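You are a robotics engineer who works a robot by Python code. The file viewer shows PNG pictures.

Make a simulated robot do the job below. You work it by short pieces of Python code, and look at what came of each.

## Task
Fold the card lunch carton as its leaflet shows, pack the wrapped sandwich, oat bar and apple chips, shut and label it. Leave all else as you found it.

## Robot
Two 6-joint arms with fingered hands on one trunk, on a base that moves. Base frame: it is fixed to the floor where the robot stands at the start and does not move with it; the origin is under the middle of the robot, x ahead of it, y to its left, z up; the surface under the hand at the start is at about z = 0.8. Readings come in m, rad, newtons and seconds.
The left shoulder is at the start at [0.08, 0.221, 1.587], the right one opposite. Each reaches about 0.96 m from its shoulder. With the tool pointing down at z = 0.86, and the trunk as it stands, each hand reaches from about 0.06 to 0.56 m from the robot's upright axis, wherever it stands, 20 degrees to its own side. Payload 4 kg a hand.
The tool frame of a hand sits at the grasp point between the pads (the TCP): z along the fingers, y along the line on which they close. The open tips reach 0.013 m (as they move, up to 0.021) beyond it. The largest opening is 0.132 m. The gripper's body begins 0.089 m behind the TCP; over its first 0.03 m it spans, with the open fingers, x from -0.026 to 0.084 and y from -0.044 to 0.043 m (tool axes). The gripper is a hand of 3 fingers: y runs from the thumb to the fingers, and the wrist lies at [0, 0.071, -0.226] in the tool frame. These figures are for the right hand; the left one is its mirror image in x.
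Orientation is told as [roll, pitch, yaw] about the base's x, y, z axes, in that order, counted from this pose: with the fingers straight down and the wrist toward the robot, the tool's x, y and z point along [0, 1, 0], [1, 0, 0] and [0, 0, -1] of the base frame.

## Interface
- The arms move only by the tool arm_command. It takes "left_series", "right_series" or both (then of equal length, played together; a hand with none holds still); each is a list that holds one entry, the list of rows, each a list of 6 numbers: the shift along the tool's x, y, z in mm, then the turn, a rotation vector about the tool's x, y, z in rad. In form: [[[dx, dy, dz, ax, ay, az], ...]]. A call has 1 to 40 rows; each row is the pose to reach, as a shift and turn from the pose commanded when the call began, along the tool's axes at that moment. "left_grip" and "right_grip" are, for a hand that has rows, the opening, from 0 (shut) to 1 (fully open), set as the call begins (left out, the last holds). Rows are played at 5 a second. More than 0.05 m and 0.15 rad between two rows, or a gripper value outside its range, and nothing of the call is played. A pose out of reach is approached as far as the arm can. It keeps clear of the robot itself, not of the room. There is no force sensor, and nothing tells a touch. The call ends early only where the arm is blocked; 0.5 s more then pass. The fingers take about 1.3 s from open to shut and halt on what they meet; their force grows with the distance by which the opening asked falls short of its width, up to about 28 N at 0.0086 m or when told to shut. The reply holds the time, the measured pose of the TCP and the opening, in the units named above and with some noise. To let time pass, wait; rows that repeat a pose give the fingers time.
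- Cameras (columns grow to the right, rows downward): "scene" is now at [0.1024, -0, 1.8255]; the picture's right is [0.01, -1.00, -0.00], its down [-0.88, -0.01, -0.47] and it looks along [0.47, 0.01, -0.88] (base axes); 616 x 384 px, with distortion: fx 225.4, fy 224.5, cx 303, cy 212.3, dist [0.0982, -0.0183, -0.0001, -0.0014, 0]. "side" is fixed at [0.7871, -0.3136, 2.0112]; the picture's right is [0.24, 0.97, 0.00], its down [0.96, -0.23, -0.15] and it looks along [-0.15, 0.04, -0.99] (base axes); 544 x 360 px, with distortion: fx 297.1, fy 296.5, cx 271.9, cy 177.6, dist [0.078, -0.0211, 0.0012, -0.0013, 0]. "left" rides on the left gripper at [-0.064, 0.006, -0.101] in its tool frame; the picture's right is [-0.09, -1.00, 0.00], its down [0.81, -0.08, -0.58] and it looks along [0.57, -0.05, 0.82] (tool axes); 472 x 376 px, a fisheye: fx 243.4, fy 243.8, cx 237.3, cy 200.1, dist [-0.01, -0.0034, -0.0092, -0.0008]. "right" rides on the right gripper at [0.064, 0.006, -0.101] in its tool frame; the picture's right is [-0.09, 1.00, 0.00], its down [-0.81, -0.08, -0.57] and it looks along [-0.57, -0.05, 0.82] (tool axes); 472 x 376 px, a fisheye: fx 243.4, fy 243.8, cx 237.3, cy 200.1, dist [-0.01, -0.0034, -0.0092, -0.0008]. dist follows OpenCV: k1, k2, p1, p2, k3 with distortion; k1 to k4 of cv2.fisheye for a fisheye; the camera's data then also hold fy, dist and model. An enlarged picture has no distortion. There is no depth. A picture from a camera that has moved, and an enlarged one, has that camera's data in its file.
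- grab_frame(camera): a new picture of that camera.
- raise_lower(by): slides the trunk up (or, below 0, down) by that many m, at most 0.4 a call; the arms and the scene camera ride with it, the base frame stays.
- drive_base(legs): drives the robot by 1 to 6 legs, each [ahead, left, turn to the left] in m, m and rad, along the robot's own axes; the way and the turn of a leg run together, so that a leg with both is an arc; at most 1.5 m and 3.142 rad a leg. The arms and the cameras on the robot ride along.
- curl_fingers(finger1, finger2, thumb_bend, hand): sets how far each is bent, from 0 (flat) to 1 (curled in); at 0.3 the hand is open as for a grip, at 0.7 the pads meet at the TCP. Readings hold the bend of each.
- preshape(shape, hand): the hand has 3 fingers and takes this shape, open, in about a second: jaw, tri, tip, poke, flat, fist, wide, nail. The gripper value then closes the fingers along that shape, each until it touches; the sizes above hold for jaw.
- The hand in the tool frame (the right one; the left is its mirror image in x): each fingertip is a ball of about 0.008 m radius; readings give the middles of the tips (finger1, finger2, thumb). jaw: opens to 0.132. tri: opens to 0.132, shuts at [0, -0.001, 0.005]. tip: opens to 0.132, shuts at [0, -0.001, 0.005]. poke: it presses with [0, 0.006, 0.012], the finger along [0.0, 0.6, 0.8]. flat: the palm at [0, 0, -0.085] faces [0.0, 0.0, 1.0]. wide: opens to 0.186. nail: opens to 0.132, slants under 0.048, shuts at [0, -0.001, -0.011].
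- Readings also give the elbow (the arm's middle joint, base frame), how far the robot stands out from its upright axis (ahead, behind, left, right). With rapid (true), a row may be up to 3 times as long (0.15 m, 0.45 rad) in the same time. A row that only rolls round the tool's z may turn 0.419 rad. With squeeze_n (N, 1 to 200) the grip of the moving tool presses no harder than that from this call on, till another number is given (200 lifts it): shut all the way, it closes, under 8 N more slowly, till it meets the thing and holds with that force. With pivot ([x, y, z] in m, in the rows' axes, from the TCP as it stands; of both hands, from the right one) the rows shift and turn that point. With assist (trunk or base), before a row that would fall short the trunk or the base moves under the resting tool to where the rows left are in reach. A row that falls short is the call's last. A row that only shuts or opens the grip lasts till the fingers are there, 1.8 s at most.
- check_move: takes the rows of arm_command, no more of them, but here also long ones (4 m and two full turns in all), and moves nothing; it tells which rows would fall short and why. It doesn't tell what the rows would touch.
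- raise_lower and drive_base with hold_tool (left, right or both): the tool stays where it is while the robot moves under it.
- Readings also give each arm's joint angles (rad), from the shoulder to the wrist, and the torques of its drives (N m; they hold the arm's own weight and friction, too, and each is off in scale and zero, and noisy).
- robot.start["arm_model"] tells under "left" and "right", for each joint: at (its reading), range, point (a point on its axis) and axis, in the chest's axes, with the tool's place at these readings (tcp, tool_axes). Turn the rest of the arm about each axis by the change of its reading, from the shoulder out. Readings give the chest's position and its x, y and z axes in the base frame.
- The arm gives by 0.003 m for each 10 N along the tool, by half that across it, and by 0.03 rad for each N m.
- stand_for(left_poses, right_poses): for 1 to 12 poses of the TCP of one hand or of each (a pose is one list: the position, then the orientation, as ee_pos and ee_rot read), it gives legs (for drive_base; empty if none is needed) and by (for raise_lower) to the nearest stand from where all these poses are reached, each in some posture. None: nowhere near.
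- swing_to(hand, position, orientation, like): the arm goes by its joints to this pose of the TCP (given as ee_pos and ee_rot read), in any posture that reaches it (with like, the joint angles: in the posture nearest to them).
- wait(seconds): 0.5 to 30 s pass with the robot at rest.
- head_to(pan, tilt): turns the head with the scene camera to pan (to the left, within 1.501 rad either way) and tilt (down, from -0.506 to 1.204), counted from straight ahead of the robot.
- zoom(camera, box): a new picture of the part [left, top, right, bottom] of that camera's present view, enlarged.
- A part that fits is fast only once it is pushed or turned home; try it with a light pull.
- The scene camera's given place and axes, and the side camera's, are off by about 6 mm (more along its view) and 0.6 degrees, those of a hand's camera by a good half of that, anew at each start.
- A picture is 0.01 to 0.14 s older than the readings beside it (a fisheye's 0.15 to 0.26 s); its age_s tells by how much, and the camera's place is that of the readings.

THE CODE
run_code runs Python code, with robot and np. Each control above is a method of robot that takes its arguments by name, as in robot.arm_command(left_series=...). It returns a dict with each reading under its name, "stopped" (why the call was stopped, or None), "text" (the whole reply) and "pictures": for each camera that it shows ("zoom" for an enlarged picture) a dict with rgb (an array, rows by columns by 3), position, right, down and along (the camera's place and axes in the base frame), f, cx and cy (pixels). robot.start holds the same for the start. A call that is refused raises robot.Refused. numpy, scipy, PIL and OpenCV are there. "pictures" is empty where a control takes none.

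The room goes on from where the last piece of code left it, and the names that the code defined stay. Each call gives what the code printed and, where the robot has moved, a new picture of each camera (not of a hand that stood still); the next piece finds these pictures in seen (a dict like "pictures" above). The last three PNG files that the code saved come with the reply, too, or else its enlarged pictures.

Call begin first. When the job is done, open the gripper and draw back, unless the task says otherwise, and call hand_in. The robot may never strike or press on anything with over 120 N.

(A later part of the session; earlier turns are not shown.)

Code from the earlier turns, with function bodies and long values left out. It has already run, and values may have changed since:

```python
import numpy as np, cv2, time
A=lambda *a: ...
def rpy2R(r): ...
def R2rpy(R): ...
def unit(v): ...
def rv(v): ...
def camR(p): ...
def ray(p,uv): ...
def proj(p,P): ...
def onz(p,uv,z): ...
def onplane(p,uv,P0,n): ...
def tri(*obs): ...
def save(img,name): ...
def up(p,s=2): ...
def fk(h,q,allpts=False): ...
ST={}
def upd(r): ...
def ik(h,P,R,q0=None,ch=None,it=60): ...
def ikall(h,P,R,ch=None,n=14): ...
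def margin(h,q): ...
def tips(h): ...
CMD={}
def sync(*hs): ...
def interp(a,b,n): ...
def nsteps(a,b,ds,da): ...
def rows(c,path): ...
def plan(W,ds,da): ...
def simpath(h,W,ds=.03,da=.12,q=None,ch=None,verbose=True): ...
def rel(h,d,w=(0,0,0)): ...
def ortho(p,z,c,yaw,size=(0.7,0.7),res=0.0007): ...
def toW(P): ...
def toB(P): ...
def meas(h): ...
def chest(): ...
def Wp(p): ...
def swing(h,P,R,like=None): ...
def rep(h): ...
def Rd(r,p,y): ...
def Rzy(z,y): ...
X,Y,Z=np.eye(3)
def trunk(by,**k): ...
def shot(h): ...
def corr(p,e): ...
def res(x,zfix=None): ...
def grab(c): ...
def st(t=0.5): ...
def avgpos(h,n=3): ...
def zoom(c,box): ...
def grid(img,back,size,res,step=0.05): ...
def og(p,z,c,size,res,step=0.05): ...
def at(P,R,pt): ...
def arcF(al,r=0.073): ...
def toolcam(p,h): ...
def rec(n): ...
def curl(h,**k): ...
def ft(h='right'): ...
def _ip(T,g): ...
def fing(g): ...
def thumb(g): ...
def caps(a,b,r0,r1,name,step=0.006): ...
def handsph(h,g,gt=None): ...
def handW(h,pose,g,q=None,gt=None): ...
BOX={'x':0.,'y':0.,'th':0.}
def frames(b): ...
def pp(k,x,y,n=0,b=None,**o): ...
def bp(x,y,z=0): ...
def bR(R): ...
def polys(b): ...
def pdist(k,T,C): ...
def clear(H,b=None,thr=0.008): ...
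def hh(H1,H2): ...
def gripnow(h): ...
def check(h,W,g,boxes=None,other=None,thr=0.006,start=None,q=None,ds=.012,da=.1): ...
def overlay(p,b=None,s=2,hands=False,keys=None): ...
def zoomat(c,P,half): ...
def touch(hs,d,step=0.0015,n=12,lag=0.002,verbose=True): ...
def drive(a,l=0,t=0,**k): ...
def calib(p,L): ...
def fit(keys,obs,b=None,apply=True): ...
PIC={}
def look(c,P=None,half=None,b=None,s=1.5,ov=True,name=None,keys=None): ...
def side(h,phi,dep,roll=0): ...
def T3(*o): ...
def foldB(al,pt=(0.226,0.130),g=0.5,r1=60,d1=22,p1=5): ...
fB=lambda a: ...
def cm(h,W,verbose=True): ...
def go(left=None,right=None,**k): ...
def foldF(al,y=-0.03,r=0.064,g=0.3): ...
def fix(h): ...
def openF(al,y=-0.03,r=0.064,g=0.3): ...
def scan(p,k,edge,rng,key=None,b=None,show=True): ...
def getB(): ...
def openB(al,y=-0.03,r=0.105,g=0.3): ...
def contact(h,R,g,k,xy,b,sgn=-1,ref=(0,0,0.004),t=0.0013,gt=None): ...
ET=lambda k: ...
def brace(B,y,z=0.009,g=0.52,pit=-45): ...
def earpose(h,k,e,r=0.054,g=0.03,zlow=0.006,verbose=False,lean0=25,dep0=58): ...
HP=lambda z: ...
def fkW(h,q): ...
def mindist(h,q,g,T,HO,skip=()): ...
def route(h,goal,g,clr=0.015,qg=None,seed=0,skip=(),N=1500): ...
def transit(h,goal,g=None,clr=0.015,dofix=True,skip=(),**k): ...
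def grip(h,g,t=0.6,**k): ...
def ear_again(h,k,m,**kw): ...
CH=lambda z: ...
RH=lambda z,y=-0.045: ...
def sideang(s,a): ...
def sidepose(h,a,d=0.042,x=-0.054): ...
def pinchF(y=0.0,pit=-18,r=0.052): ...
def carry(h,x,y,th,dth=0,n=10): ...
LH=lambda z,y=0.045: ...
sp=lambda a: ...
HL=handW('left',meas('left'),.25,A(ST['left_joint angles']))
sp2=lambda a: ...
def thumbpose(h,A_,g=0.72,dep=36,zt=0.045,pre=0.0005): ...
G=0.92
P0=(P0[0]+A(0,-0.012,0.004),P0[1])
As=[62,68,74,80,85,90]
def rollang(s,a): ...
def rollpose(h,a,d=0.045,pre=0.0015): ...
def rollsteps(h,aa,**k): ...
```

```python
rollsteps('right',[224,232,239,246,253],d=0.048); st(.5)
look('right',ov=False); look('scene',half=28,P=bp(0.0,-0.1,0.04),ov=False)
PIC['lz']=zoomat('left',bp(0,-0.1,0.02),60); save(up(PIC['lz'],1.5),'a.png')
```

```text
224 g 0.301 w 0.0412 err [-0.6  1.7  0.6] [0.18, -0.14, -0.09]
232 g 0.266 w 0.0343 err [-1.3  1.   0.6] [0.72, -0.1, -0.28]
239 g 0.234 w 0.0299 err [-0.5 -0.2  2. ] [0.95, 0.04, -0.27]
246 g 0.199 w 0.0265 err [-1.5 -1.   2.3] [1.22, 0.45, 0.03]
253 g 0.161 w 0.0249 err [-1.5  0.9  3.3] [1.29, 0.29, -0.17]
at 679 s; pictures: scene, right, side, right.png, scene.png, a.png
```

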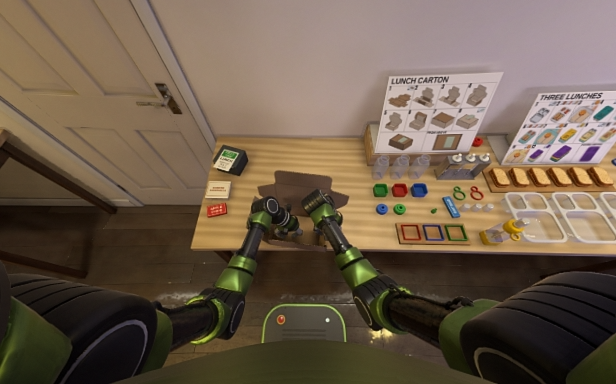

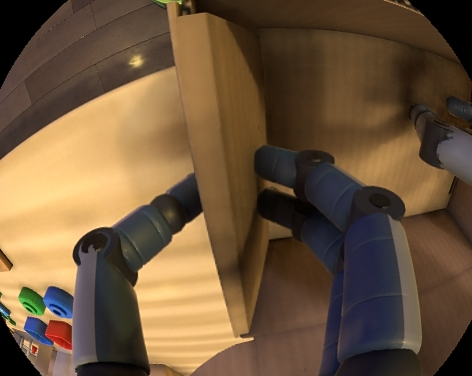

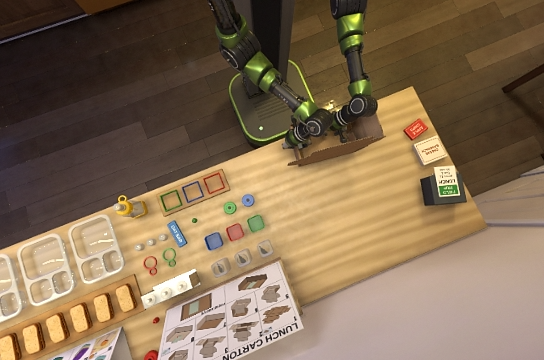

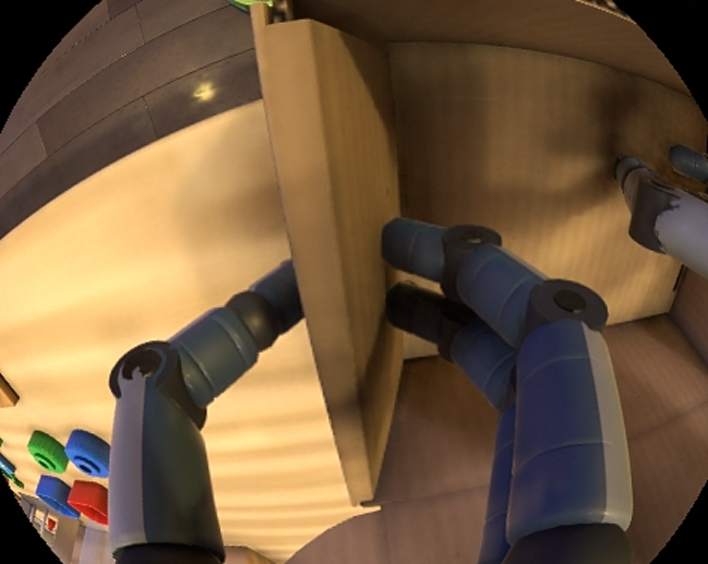

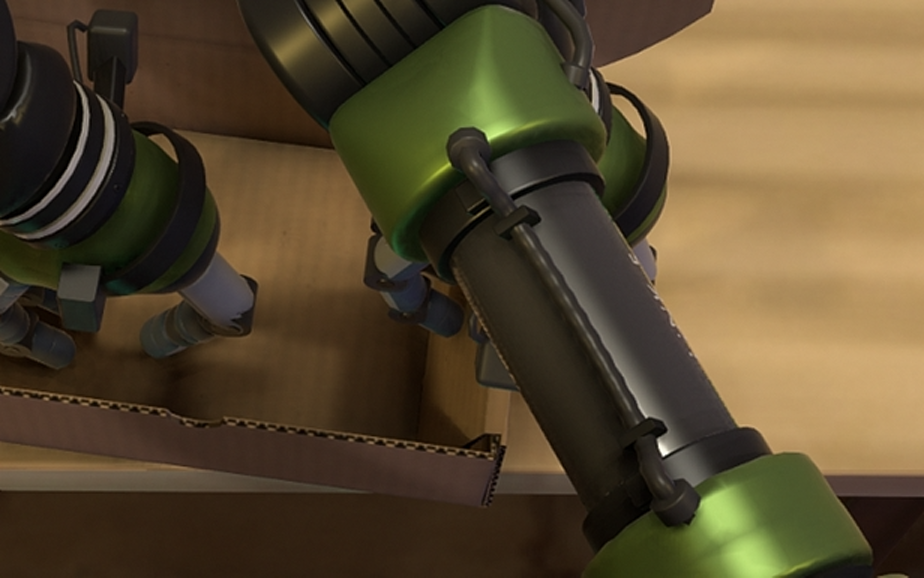

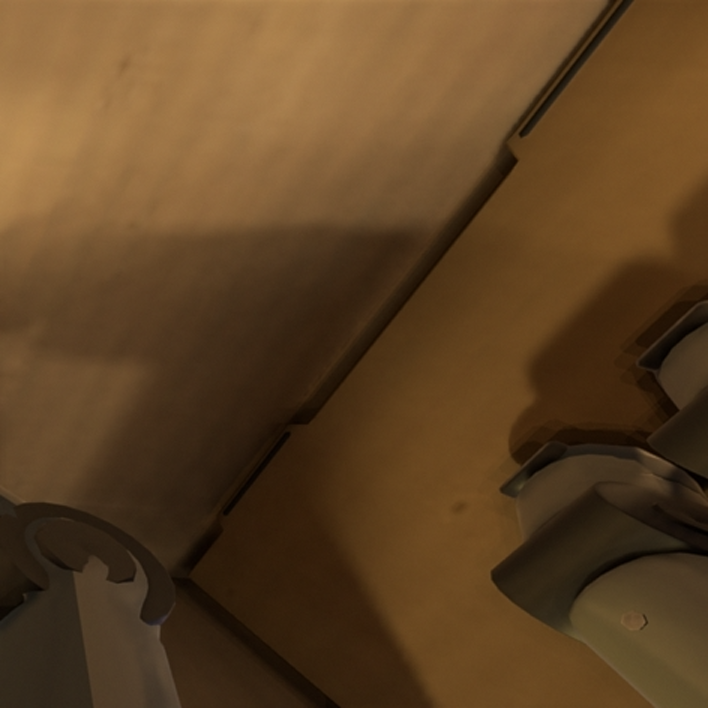

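```python
def squeeze(h,g,zc=0.03,dep=86,ahead=0.003,pre=0.001):
    m=1 if h=='left' else -1; w=max(ST[h+'_grip_width']-ahead,0.009)
    P=at(bp(0,m*(0.1205-pre-w/2),zc),bR(side(h,0,dep)),(0,-0.0005,0.0045))
    go(**{h:P,h[0]+'g':g},ds=0.01,quiet=True); st(.7)
    print('g',g,'w',ST[h+'_grip_width'],'err',(1000*(meas(h)[0]-CMD[h][0])).round(1),(rv([0,0,-np.radians(BOX['th'])])@(tips(h)-bp(0,0,0)).T).T.round(4).tolist())
ims=[]
for g in(0.12,0.08,0.04):
    squeeze('right',g,zc=0.032); ims.append(zoomat('left',bp(0,-0.1,0.01),60)['rgb'])
save(np.hstack(ims),'a.png'); look('right',ov=False)
```

```text
g 0.12 w 0.0255 err [-0.9  0.9  5. ] [[-0.0131, -0.0927, 0.0402], [0.0111, -0.0931, 0.0394], [-0.0008, -0.1246, 0.0386]]
g 0.08 w 0.0255 err [-1.   0.6  5.1] [[-0.0132, -0.0926, 0.0403], [0.011, -0.093, 0.0395], [-0.0009, -0.1245, 0.0387]]
g 0.04 w 0.0255 err [-1.   0.6  5.1] [[-0.0132, -0.0926, 0.0403], [0.011, -0.093, 0.0395], [-0.0009, -0.1245, 0.0387]]
at 683 s; pictures: scene, side, a.png, right.png
```

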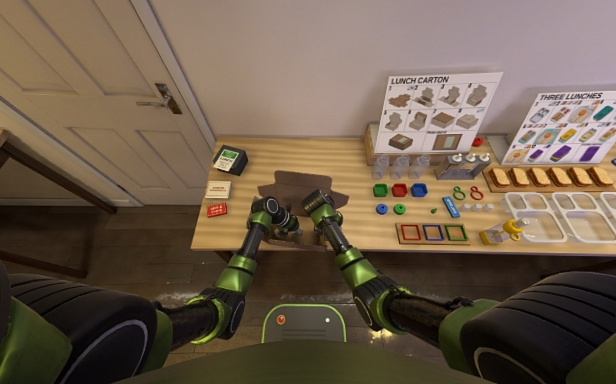

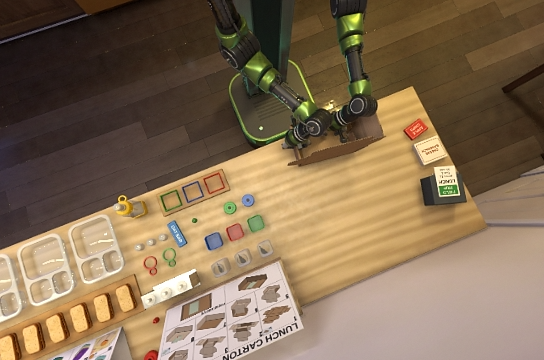

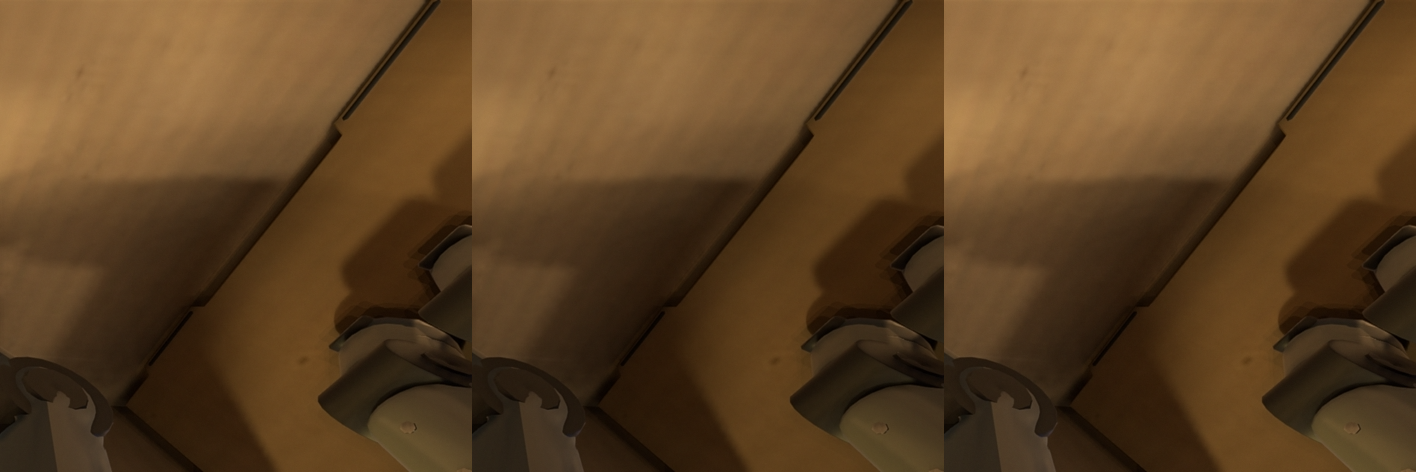

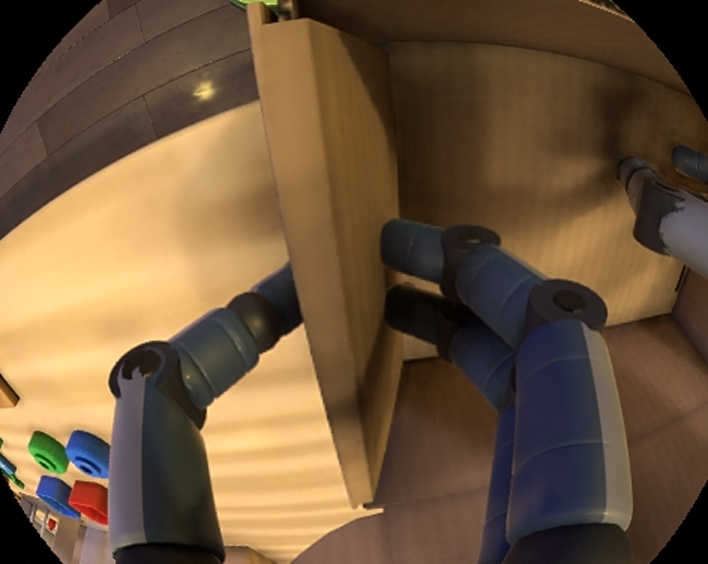

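```python
def tipsB(h): return (rv([0,0,-np.radians(BOX['th'])])@(tips(h)-bp(0,0,0)).T).T.round(4).tolist()
ims=[]
for dep,z in((86,0.038),(80,0.039),(74,0.040)):
    go(right=at(bp(0,-0.1095,z),bR(side('right',0,dep)),(0,-0.0005,0.0045)),rg=0.0,ds=0.004,da=0.04,quiet=True); st(.7)
    print(dep,'w',ST['right_grip_width'],'err',(1000*(meas('right')[0]-CMD['right'][0])).round(1),tipsB('right'))
    ims.append(zoomat('left',bp(0,-0.1,0.01),60)['rgb'])
    if ST['right_grip_width']<0.014: break
save(np.hstack(ims),'a.png'); look('right',ov=False)
```

```text
86 w 0.0241 err [-3.1  2.   0.1] [[-0.0154, -0.0927, 0.0414], [0.0088, -0.0931, 0.0405], [-0.0031, -0.1246, 0.0397]]
80 w 0.0225 err [-0.6  0.3 -0.6] [[-0.0131, -0.0967, 0.0421], [0.0108, -0.0956, 0.0416], [-0.0008, -0.1243, 0.0391]]
74 w 0.0199 err [-2.3 -1.  -0.9] [[-0.0146, -0.1025, 0.044], [0.0099, -0.1025, 0.0436], [-0.0026, -0.1245, 0.0402]]
at 689 s; pictures: scene, right, side, a.png, right.png
```

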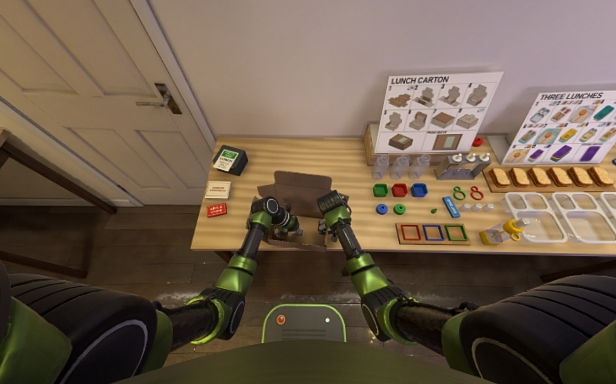

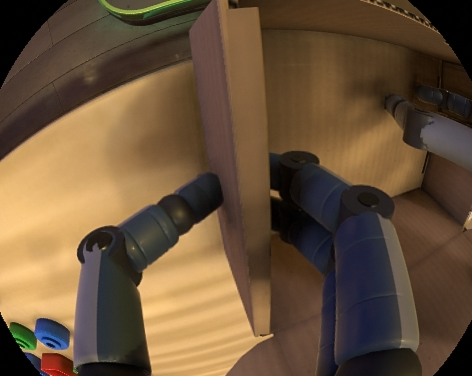

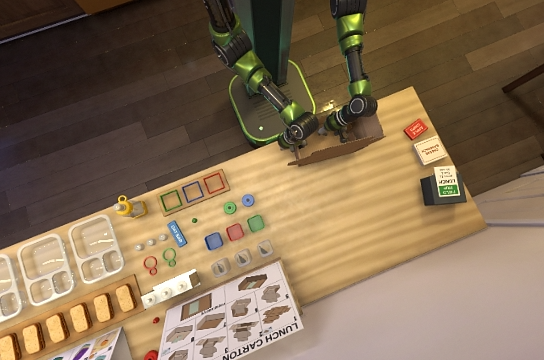

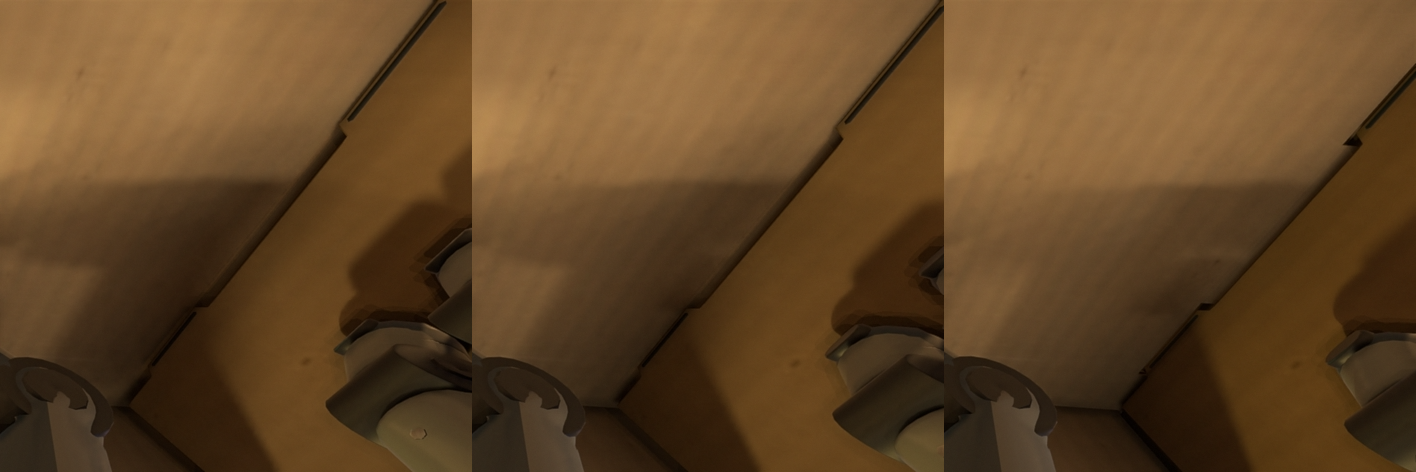

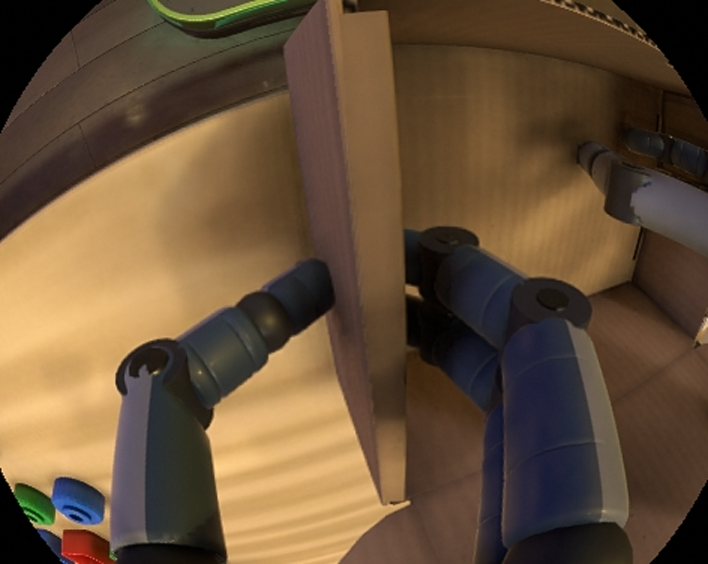

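```python
ims=[]
for dep,z in((80,0.039),(87,0.037)):
    go(right=at(bp(0,-0.1135,z),bR(side('right',0,dep)),(0,-0.0005,0.0045)),ds=0.004,da=0.04,quiet=True); st(.7)
    print(dep,'w',ST['right_grip_width'],'err',(1000*(meas('right')[0]-CMD['right'][0])).round(1),tipsB('right'))
ims.append(zoomat('left',bp(0,-0.1,0.01),60)['rgb'])
grip('right',0.2,1.0); ims.append(zoomat('left',bp(0,-0.1,0.01),60)['rgb'])
grip('right',0.4,1.5); ims.append(zoomat('left',bp(0,-0.1,0.01),60)['rgb'])
BOX.update({'or':90,'sr':90,'ir':90})
save(np.hstack(ims),'a.png'); look('right')
```

```text
80 w 0.0152 err [-0.9  1.2 -0.3] [[-0.0136, -0.1037, 0.0426], [0.0109, -0.1036, 0.0423], [-0.0004, -0.1242, 0.0395]]
87 w 0.0149 err [-1.   0.9  1.5] [[-0.0138, -0.1046, 0.0418], [0.0112, -0.1042, 0.0413], [-0.0004, -0.1242, 0.0406]]
at 698 s; pictures: scene, right, side, a.png, right.png
```

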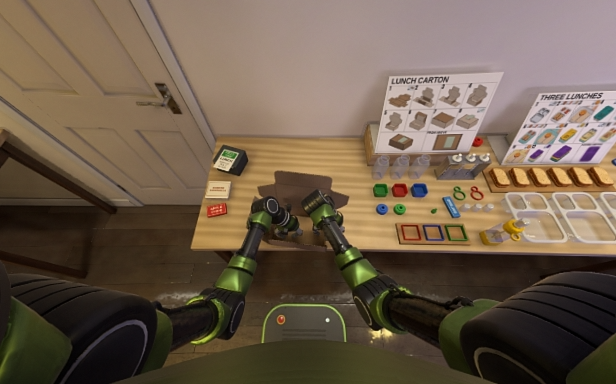

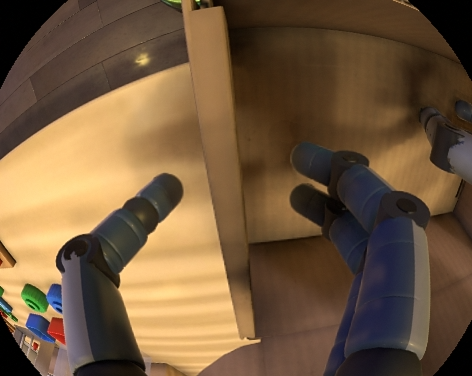

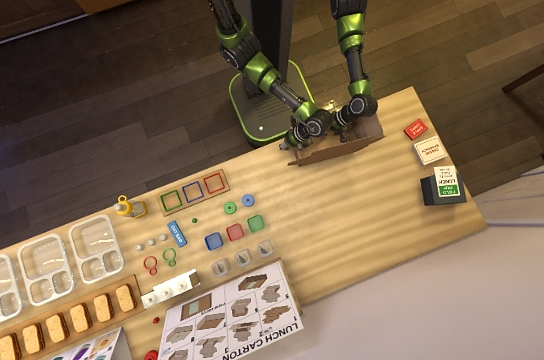

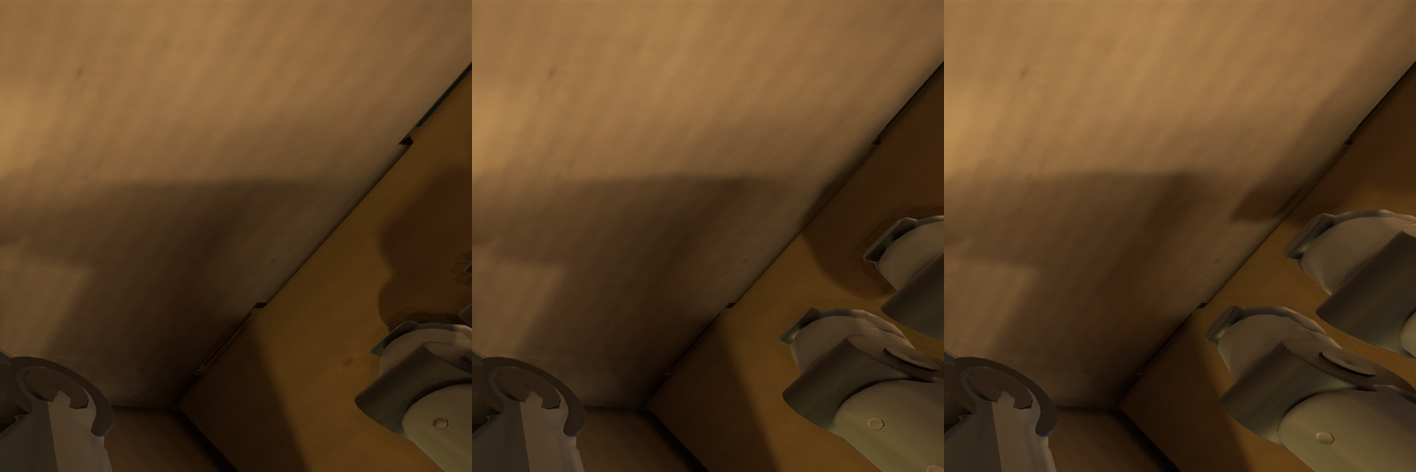

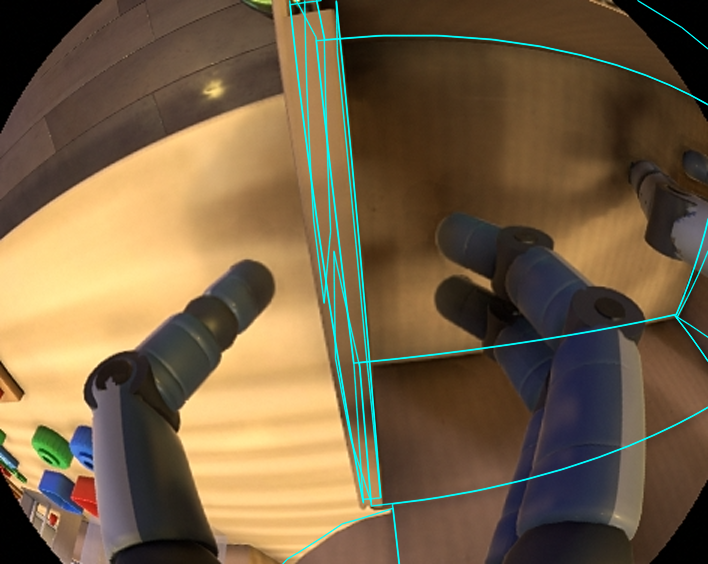

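```python
go(right=at(bp(-0.005,-0.125,0.12),bR(side('right',0,65)),(0,0,0.0045)),ds=0.015,quiet=True)
go(left=LH(0.105),quiet=True); st(.5)
look('side',half=50,P=bp(0.0,0.0,0.04),name='a')
grip('left',0.3)
sp=lambda a: sidepose('left',a,d=0.044,x=-0.046)
P0=sp(52)
transit('left',P0,0.3)
grip('right',0.25)
RH=lambda z,y=-0.04:(bp(-0.025,y,z),bR(Rd(0,0,-90)))
transit('right',RH(0.06),0.25)
go(right=RH(0.024),quiet=True); go(right=RH(0.009),ds=.006); print(tips('right')[:,2])
look('left'); look('side',half=50,P=bp(0.0,0.0,0.04))
```

```text
left pos [-0.1236  0.2366  0.1141] rpy [  0.1 -61.2  -2.2] err mm [-0.2 -1.3  1.1] ang [ 0.    -0.003  0.002] w 0.0397
  q [ 0.12 -0.41  0.    1.96  0.06 -1.18 -0.16] 37 rows
right pos [-0.1487 -0.0211  0.0605] rpy [ -0.2   0.2 -98.1] err mm [ 0.2 -0.2  0.5] ang [ 0.003  0.003 -0.003] w 0.0331
  q [-0.36  0.    0.    1.6   0.63 -1.28  1.98] 27 rows
right pos [-0.1494 -0.0196  0.0154] rpy [  0.    0.  -97.9] err mm [-0.5  1.2  6.4] ang [-0.     0.     0.002] w 0.0344
[0.0104 0.0099 0.0112]
at 725 s; pictures: scene, right, left, side, a.png, left.png, side.png
```

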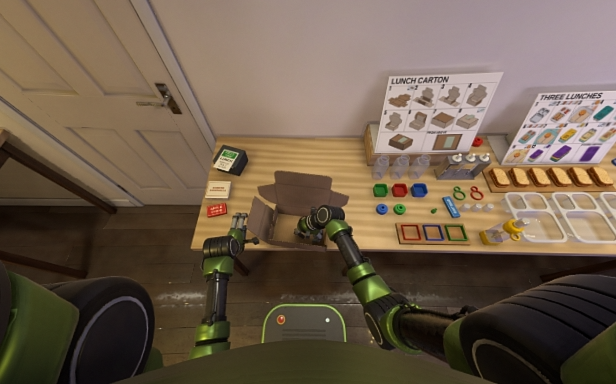

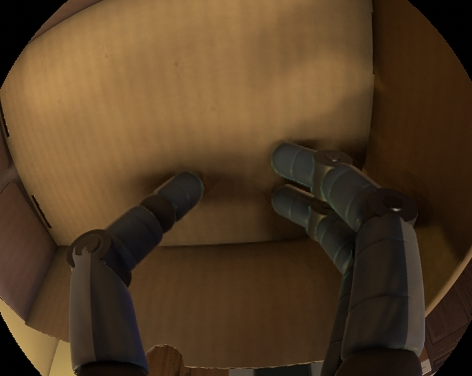

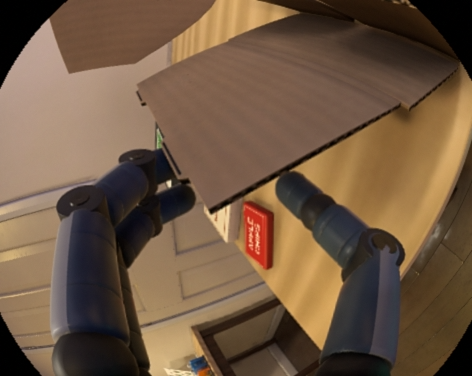

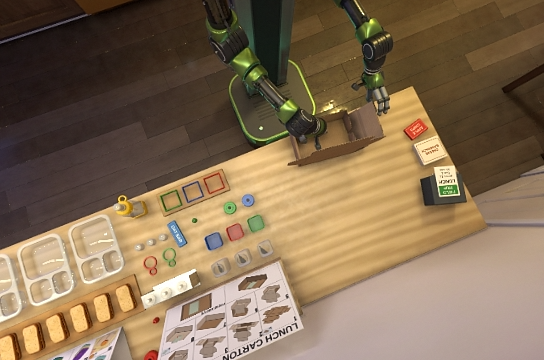

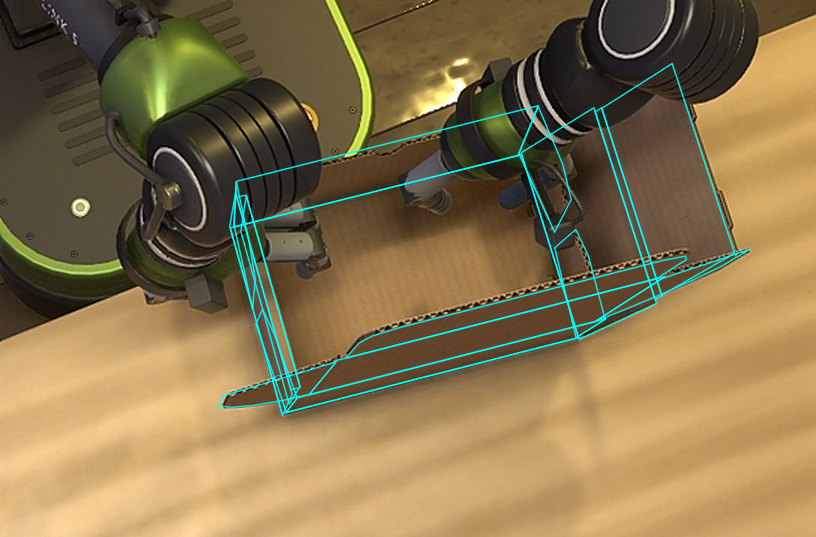

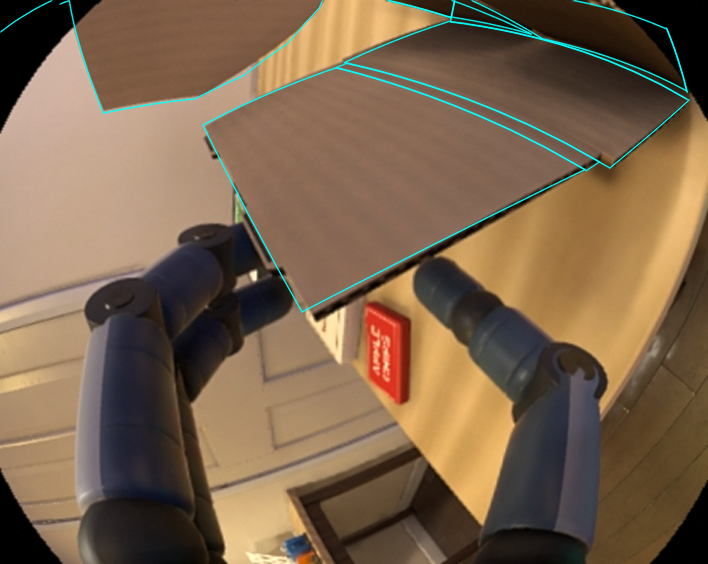

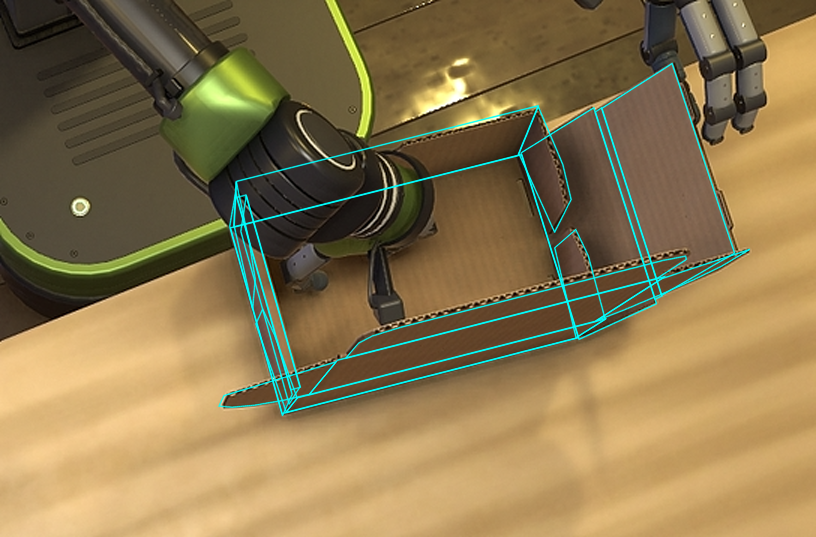

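```python
BOX.update(F=84.5,B=86.7)
curl('left',finger1=0.42,finger2=0.42)
aa=list(range(60,157,8))
q=A(ST['left_joint angles']); HR=handW('right',meas('right'),.25,A(ST['right_joint angles']))
sp2=lambda a: sidepose('left',a,d=0.044,x=-0.044+max(0,a-186)/20*0.008)
for a in(100,140,170,185,206):
    P=sp2(a); q,e=ik('left',*P,q); H=handW('left',P,.7,q,gt=.3); print(a,{k:round(v*1000) for k,v in clear(H,{**BOX,**sideang('l',a)}).items()},hh(H,HR))
go(left=[sp2(a) for a in aa],ds=0.009); st(.6)
look('left',b={**BOX,**sideang('l',156)},name='a')
go(left=[sp2(a) for a in(164,172,180,186)],ds=0.008); st(.6)
look('left',b={**BOX,**sideang('l',186)})
```

```text
{'finger1': 0.42, 'finger2': 0.42} [[-0.0121, 0.0541, 0.0045], [0.012, 0.0536, 0.0055], [-0.0002, -0.0287, 0.0032]] [0.42, 0.42, 0.58] None
100 {'tmid-il': 0, 'ttip-il': 0} (np.float64(0.09716162491268196), 'cam/neck')
140 {'tmid-il': 6, 'ttip-il': 1} (np.float64(0.06178795846454905), 'cam/neck')
170 {'ttip-il': 1} (np.float64(0.041282893558526663), 'cam/neck')
185 {'ttip-il': 0} (np.float64(0.03114203801752326), 'cam/box')
206 {'tprox-F': 4, 'tmid-F': 0, 'ttip-il': 0} (np.float64(0.016228295105336136), 'cam/box')
left pos [-0.134   0.0946  0.1376] rpy [  0.2 -46.5  -7.9] err mm [ 0.6 -0.8  3.2] ang [ 0.003 -0.002  0.004] w 0.0673
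left pos [-0.1354  0.0847  0.1094] rpy [ -0.1 -43.5  -7.6] err mm [-0.6 -0.9  0.7] ang [-0.002 -0.001  0.005] w 0.0669
at 735 s; pictures: scene, left, side, a.png, left.png
```

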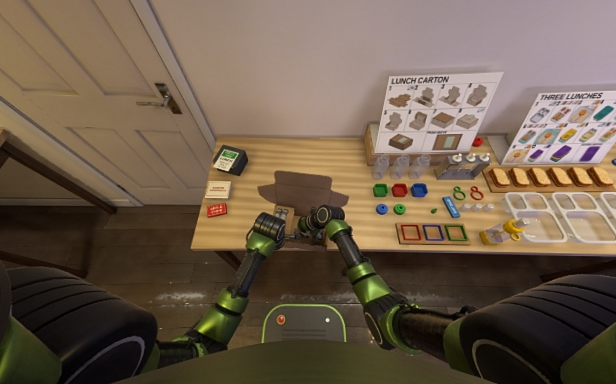

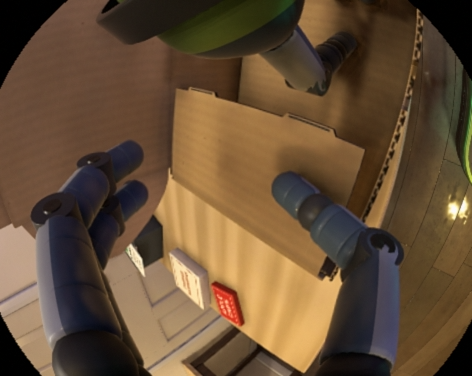

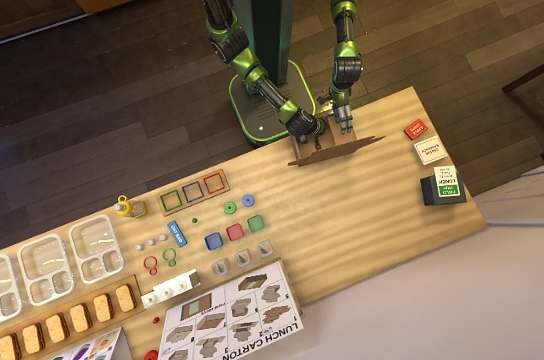

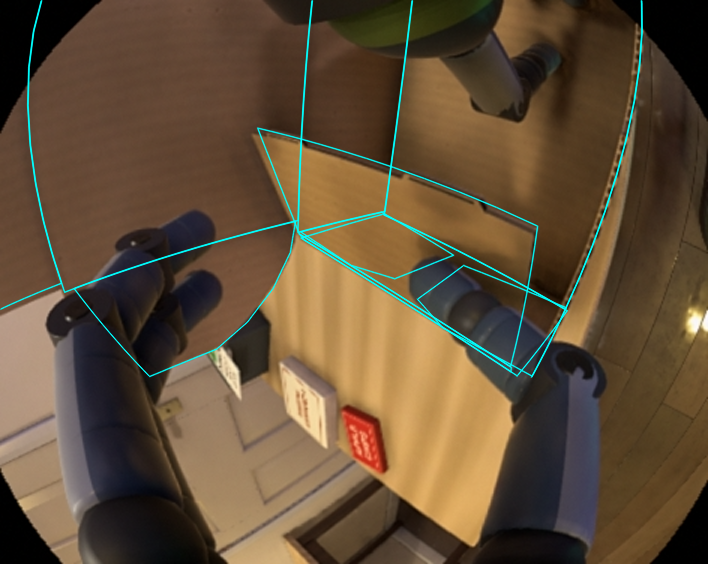

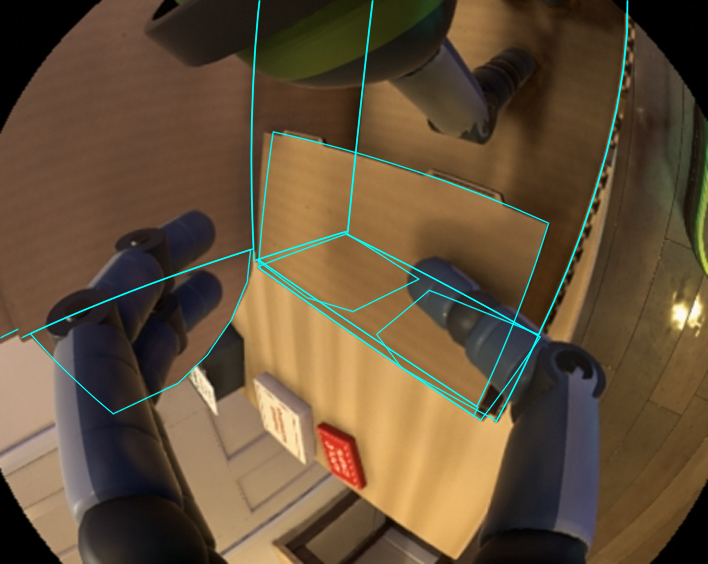

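```python
go(left=[sp2(a) for a in(193,201)],ds=0.008,quiet=True); st(1)
go(left=[sp2(a) for a in range(191,80,-10)],ds=0.015,quiet=True); st(.5)
BOX.update(ol=64.5,sl=52,il=20)
look('side',half=30,P=bp(0.0,0.08,0.06),name='a')
G=0.92
P0=thumbpose('left',58,G,36); P0=(P0[0]+A(0,0.012,0.004),P0[1])
go(left=rel('left',(0,0.035,0)),quiet=True); grip('left',G); transit('left',P0,G)
look('left')
for a in(143,180,220,253):
    P,g=rollpose('left',a); q=min(ikall('left',*P,n=6),key=lambda q:q[5]); H=handW('left',P,g,q); print(a,q.round(2),{k:round(v*1000) for k,v in clear(H,{**BOX,**rollang('l',a)},0.004).items()},hh(H,HR))
```

```text
left pos [-0.1023  0.138   0.0962] rpy [ -0.2 -54.1 -97.7] err mm [ 0.6 -0.9 -0.9] ang [-0.001  0.003  0.002] w 0.1213
  q [ 0.15  0.14  0.    1.43  0.24 -1.64 -1.84] 24 rows
143 [ 0.15  0.17  0.    1.32  0.32 -1.58 -1.86] {'ttip-eFl': 2, 'ttip-eBl': 2, 'ttip-ol': -1, 'ftip-il': 0} (np.float64(0.06578801721254297), 'ftip/tprox')
180 [-0.04  0.11  0.    1.49 -0.03 -1.6  -1.66] {'ttip-eFl': 2, 'ttip-eBl': 2, 'ttip-ol': -1, 'ftip-il': 0} (np.float64(0.04239949332215548), 'ftip/tprox')
220 [-0.28  0.12  0.    1.47 -0.46 -1.66 -1.45] {'ttip-eFl': 2, 'ttip-eBl': 2, 'ttip-ol': -1, 'ftip-il': 0} (np.float64(0.03529316156454815), 'fmid/tprox')
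253 [-0.34  0.14  0.    1.39 -0.6  -1.66 -1.38] {'ttip-eFl': 1, 'ttip-eBl': 1, 'ttip-ol': -1, 'ftip-il': 0} (np.float64(0.041083564586709004), 'fmid/tprox')
at 750 s; pictures: scene, left, side, a.png, left.png
```

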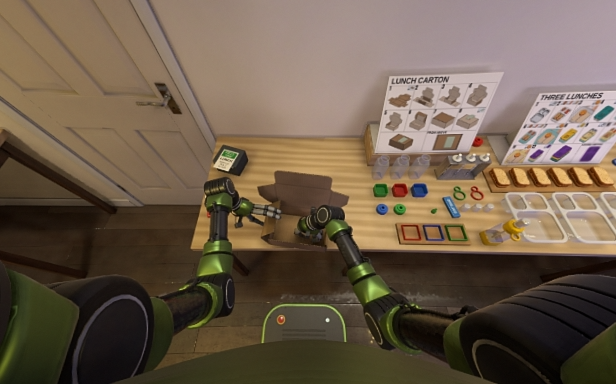

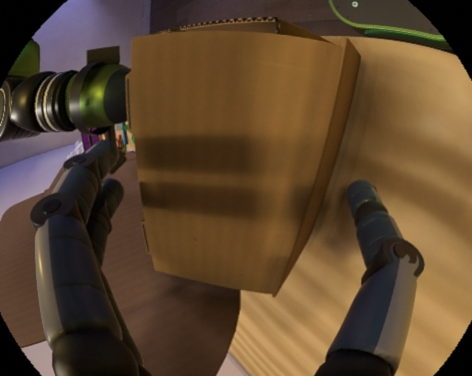

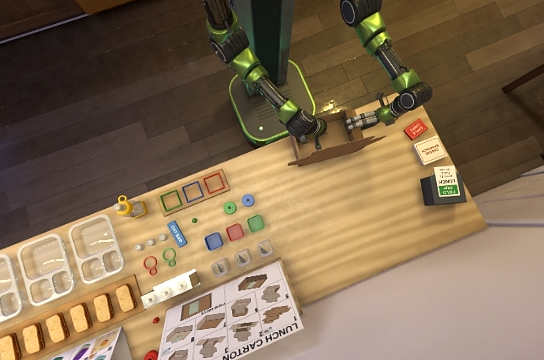

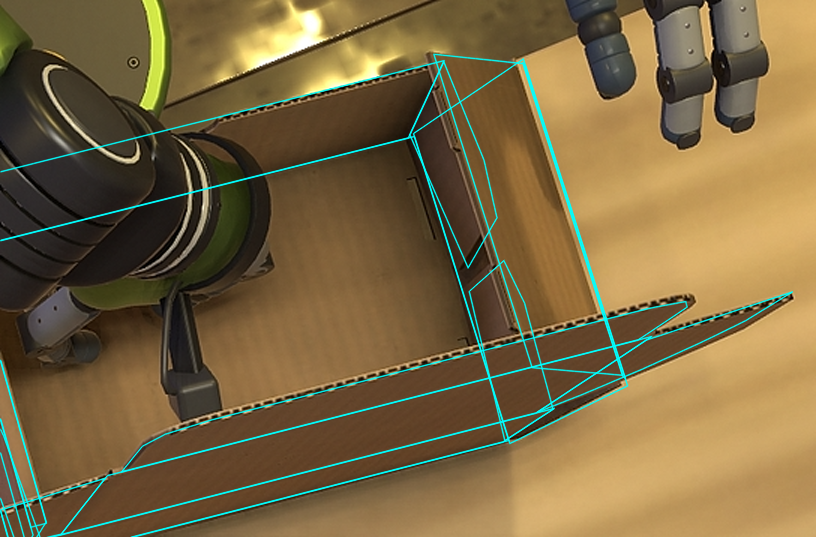

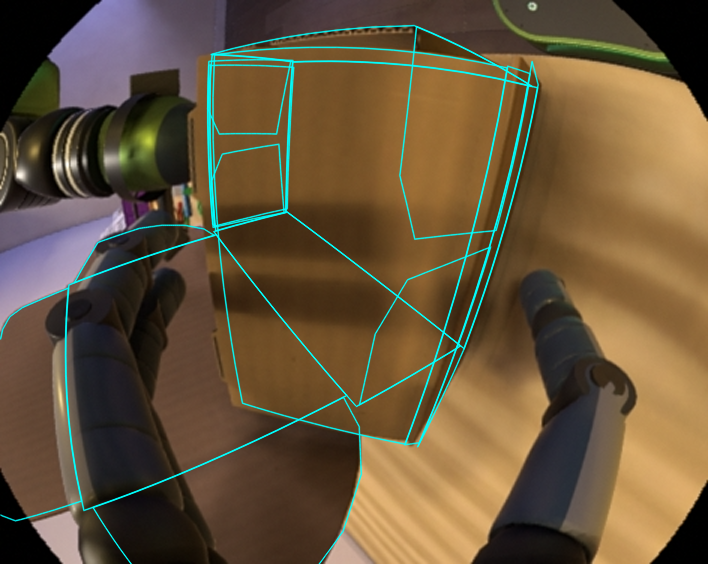

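```python
go(left=[thumbpose('left',a,G,36) for a in As],ds=0.006,quiet=True); st(.5)
BOX['ol']=90
for g in(0.8,0.68,0.58):
    go(left=thumbpose('left',90,g,36),ds=0.008,quiet=True); grip('left',g,0.5)
rollsteps('left',[152,166,178,188,198,207,216],pre=0.001); st(.5)
print(tipsB('left'))
look('left',ov=False)
```

```text
152 g 0.506 w 0.0679 err [ 1.2 -0.1 -0.5] [0.53, -0.28, -0.03]
166 g 0.480 w 0.0632 err [0.9 1.  0.4] [0.25, -0.37, 0.03]
178 g 0.451 w 0.0546 err [-0.   2.  -1.5] [0.8, -0.46, -0.03]
188 g 0.422 w 0.0569 err [0.7 1.1 0.6] [0.22, -0.18, -0.03]
198 g 0.390 w 0.049 err [ 0.7  1.  -0.6] [0.33, 0.02, 0.05]
207 g 0.358 w 0.0467 err [ 0.8 -1.1  1.4] [0.18, -0.32, -0.01]
216 g 0.323 w 0.0428 err [ 1.1 -1.   0.4] [0.42, -0.34, -0.02]
[[-0.0108, 0.0713, 0.0618], [0.0131, 0.0726, 0.0617], [0.0015, 0.1286, 0.0468]]
at 770 s; pictures: scene, left, side, left.png
```

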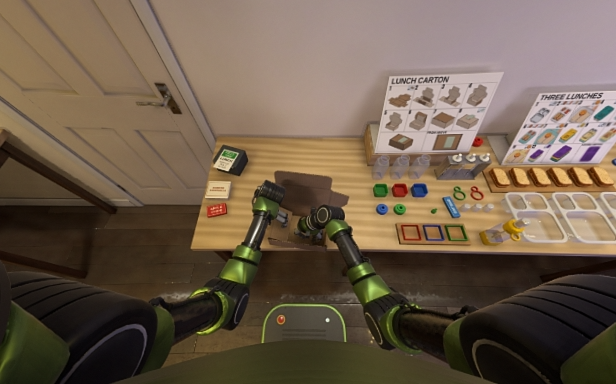

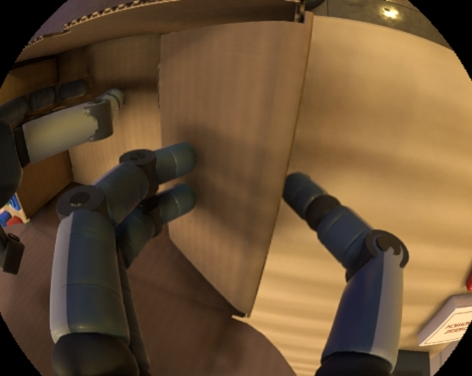

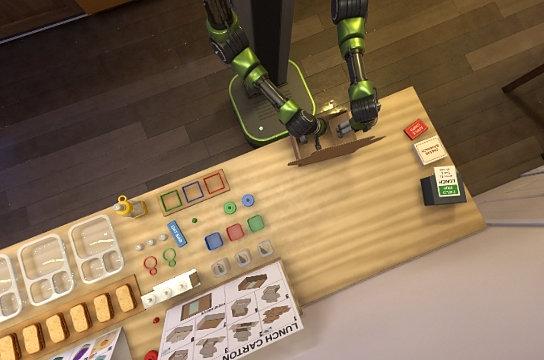

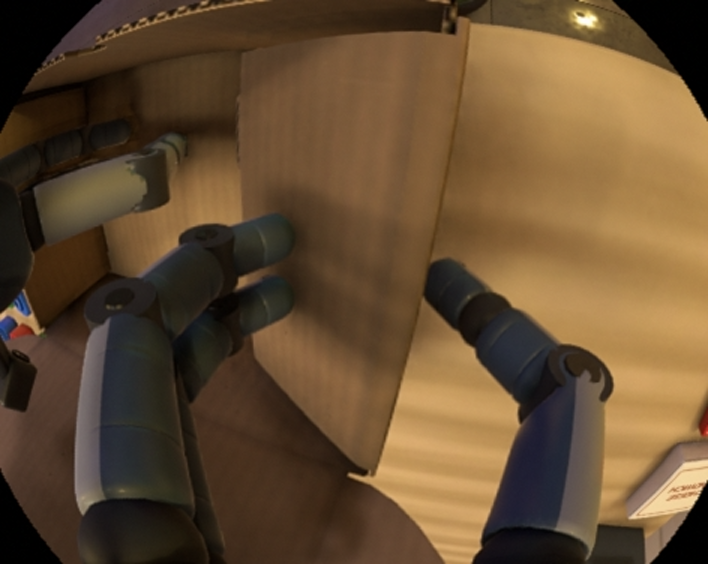

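```python
rollsteps('left',[224,232,239,246],d=0.048,pre=0.002); st(.5); print(tipsB('left'))
ims=[zoomat('right',bp(0,0.1,0.01),60)['rgb']]
for dep,z,y,g in((85,0.038,0.109,0.13),(79,0.039,0.110,0.06),(73,0.040,0.1115,0.0)):
    go(left=at(bp(0,y,z),bR(side('left',0,dep)),(0,-0.0005,0.0045)),lg=g,ds=0.004,da=0.04,quiet=True); st(.7)
    print(dep,'w',ST['left_grip_width'],'err',(1000*(meas('left')[0]-CMD['left'][0])).round(1),tipsB('left'))
    if dep<80: ims.append(zoomat('right',bp(0,0.1,0.01),60)['rgb'])
save(np.hstack(ims),'a.png'); look('left',ov=False)
```

```text
224 g 0.297 w 0.0406 err [0.3 0.3 0.3] [0.48, 0.09, 0.0]
232 g 0.262 w 0.0341 err [ 1.   1.9 -0. ] [0.95, 0.06, 0.1]
239 g 0.231 w 0.0307 err [1.1 1.9 0.9] [1.32, 0.29, 0.01]
246 g 0.195 w 0.0271 err [1.4 2.9 1.9] [1.76, 0.27, 0.05]
[[-0.0095, 0.0884, 0.0421], [0.0139, 0.089, 0.0419], [0.0028, 0.129, 0.0401]]
85 w 0.024 err [1.2 0.3 0.3] [[-0.0107, 0.0958, 0.0412], [0.0135, 0.0955, 0.0411], [0.0009, 0.1286, 0.0391]]
79 w 0.0226 err [ 0.9  0.7 -0. ] [[-0.0117, 0.0948, 0.0421], [0.0128, 0.0966, 0.0428], [0.0016, 0.1274, 0.0386]]
73 w 0.0218 err [ 0.4  0.4 -0.9] [[-0.0116, 0.1, 0.0435], [0.0127, 0.0993, 0.0448], [0.0004, 0.1276, 0.0381]]
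at 782 s; pictures: scene, left, side, a.png, left.png
```

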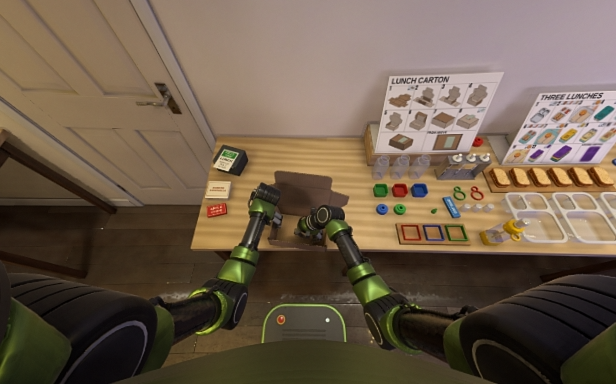

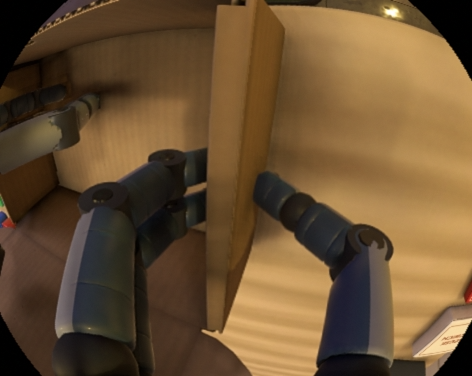

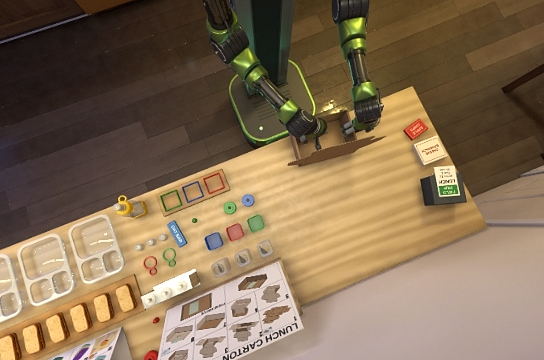

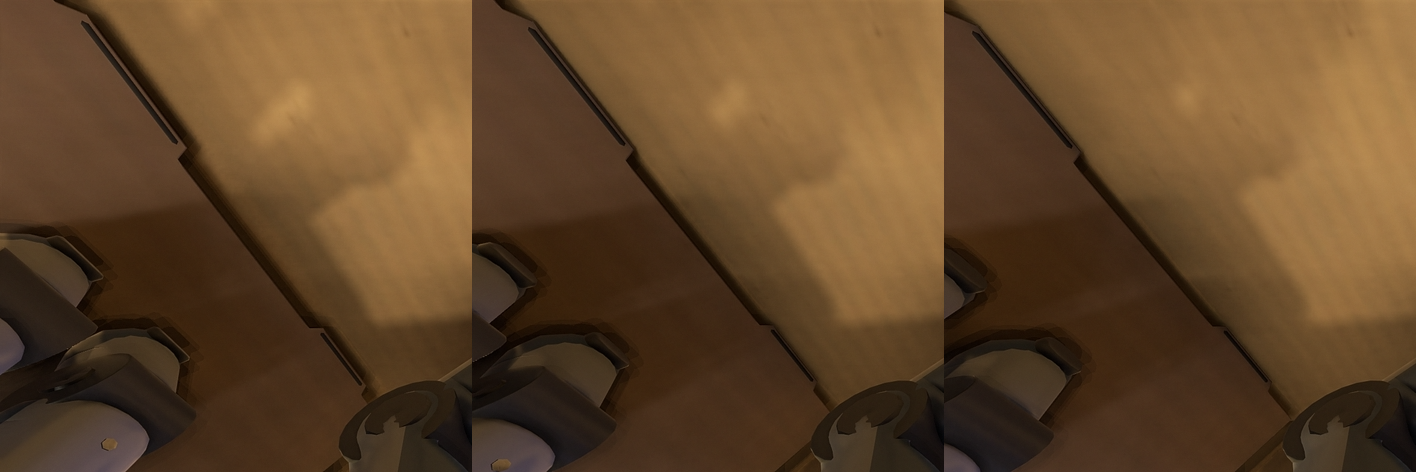

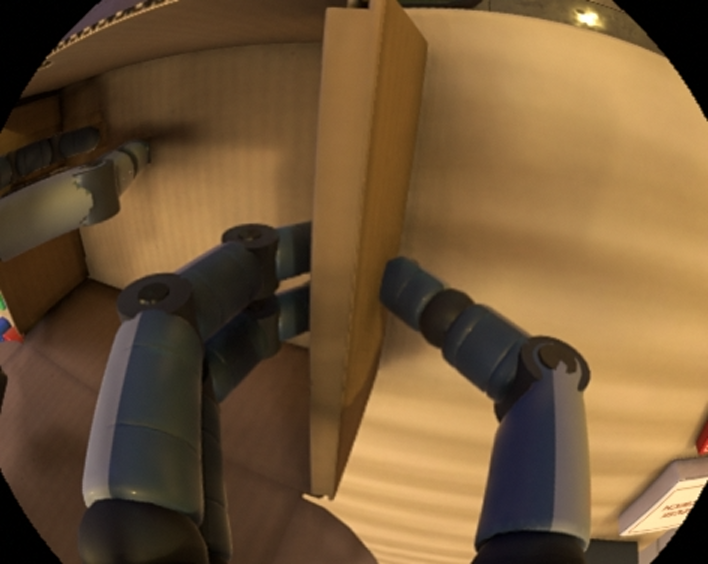

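```python
ims=[]
for dep,z,y in((69,0.041,0.113),(65,0.042,0.1145)):
    go(left=at(bp(0,y,z),bR(side('left',0,dep)),(0,-0.0005,0.0045)),ds=0.004,da=0.04,quiet=True); st(.8)
    t=tipsB('left'); print(dep,'w',ST['left_grip_width'],'err',(1000*(meas('left')[0]-CMD['left'][0])).round(1),t)
    ims.append(zoomat('right',bp(0,0.1,0.01),60)['rgb'])
    if t[2][1]-t[0][1]<0.0232: break
save(np.hstack(ims),'a.png')
```

```text
69 w 0.0158 err [ 1.4  0.5 -2.4] [[-0.0104, 0.1064, 0.044], [0.0139, 0.107, 0.044], [0.0013, 0.1262, 0.036]]
at 785 s; pictures: scene, left, side, a.png
```

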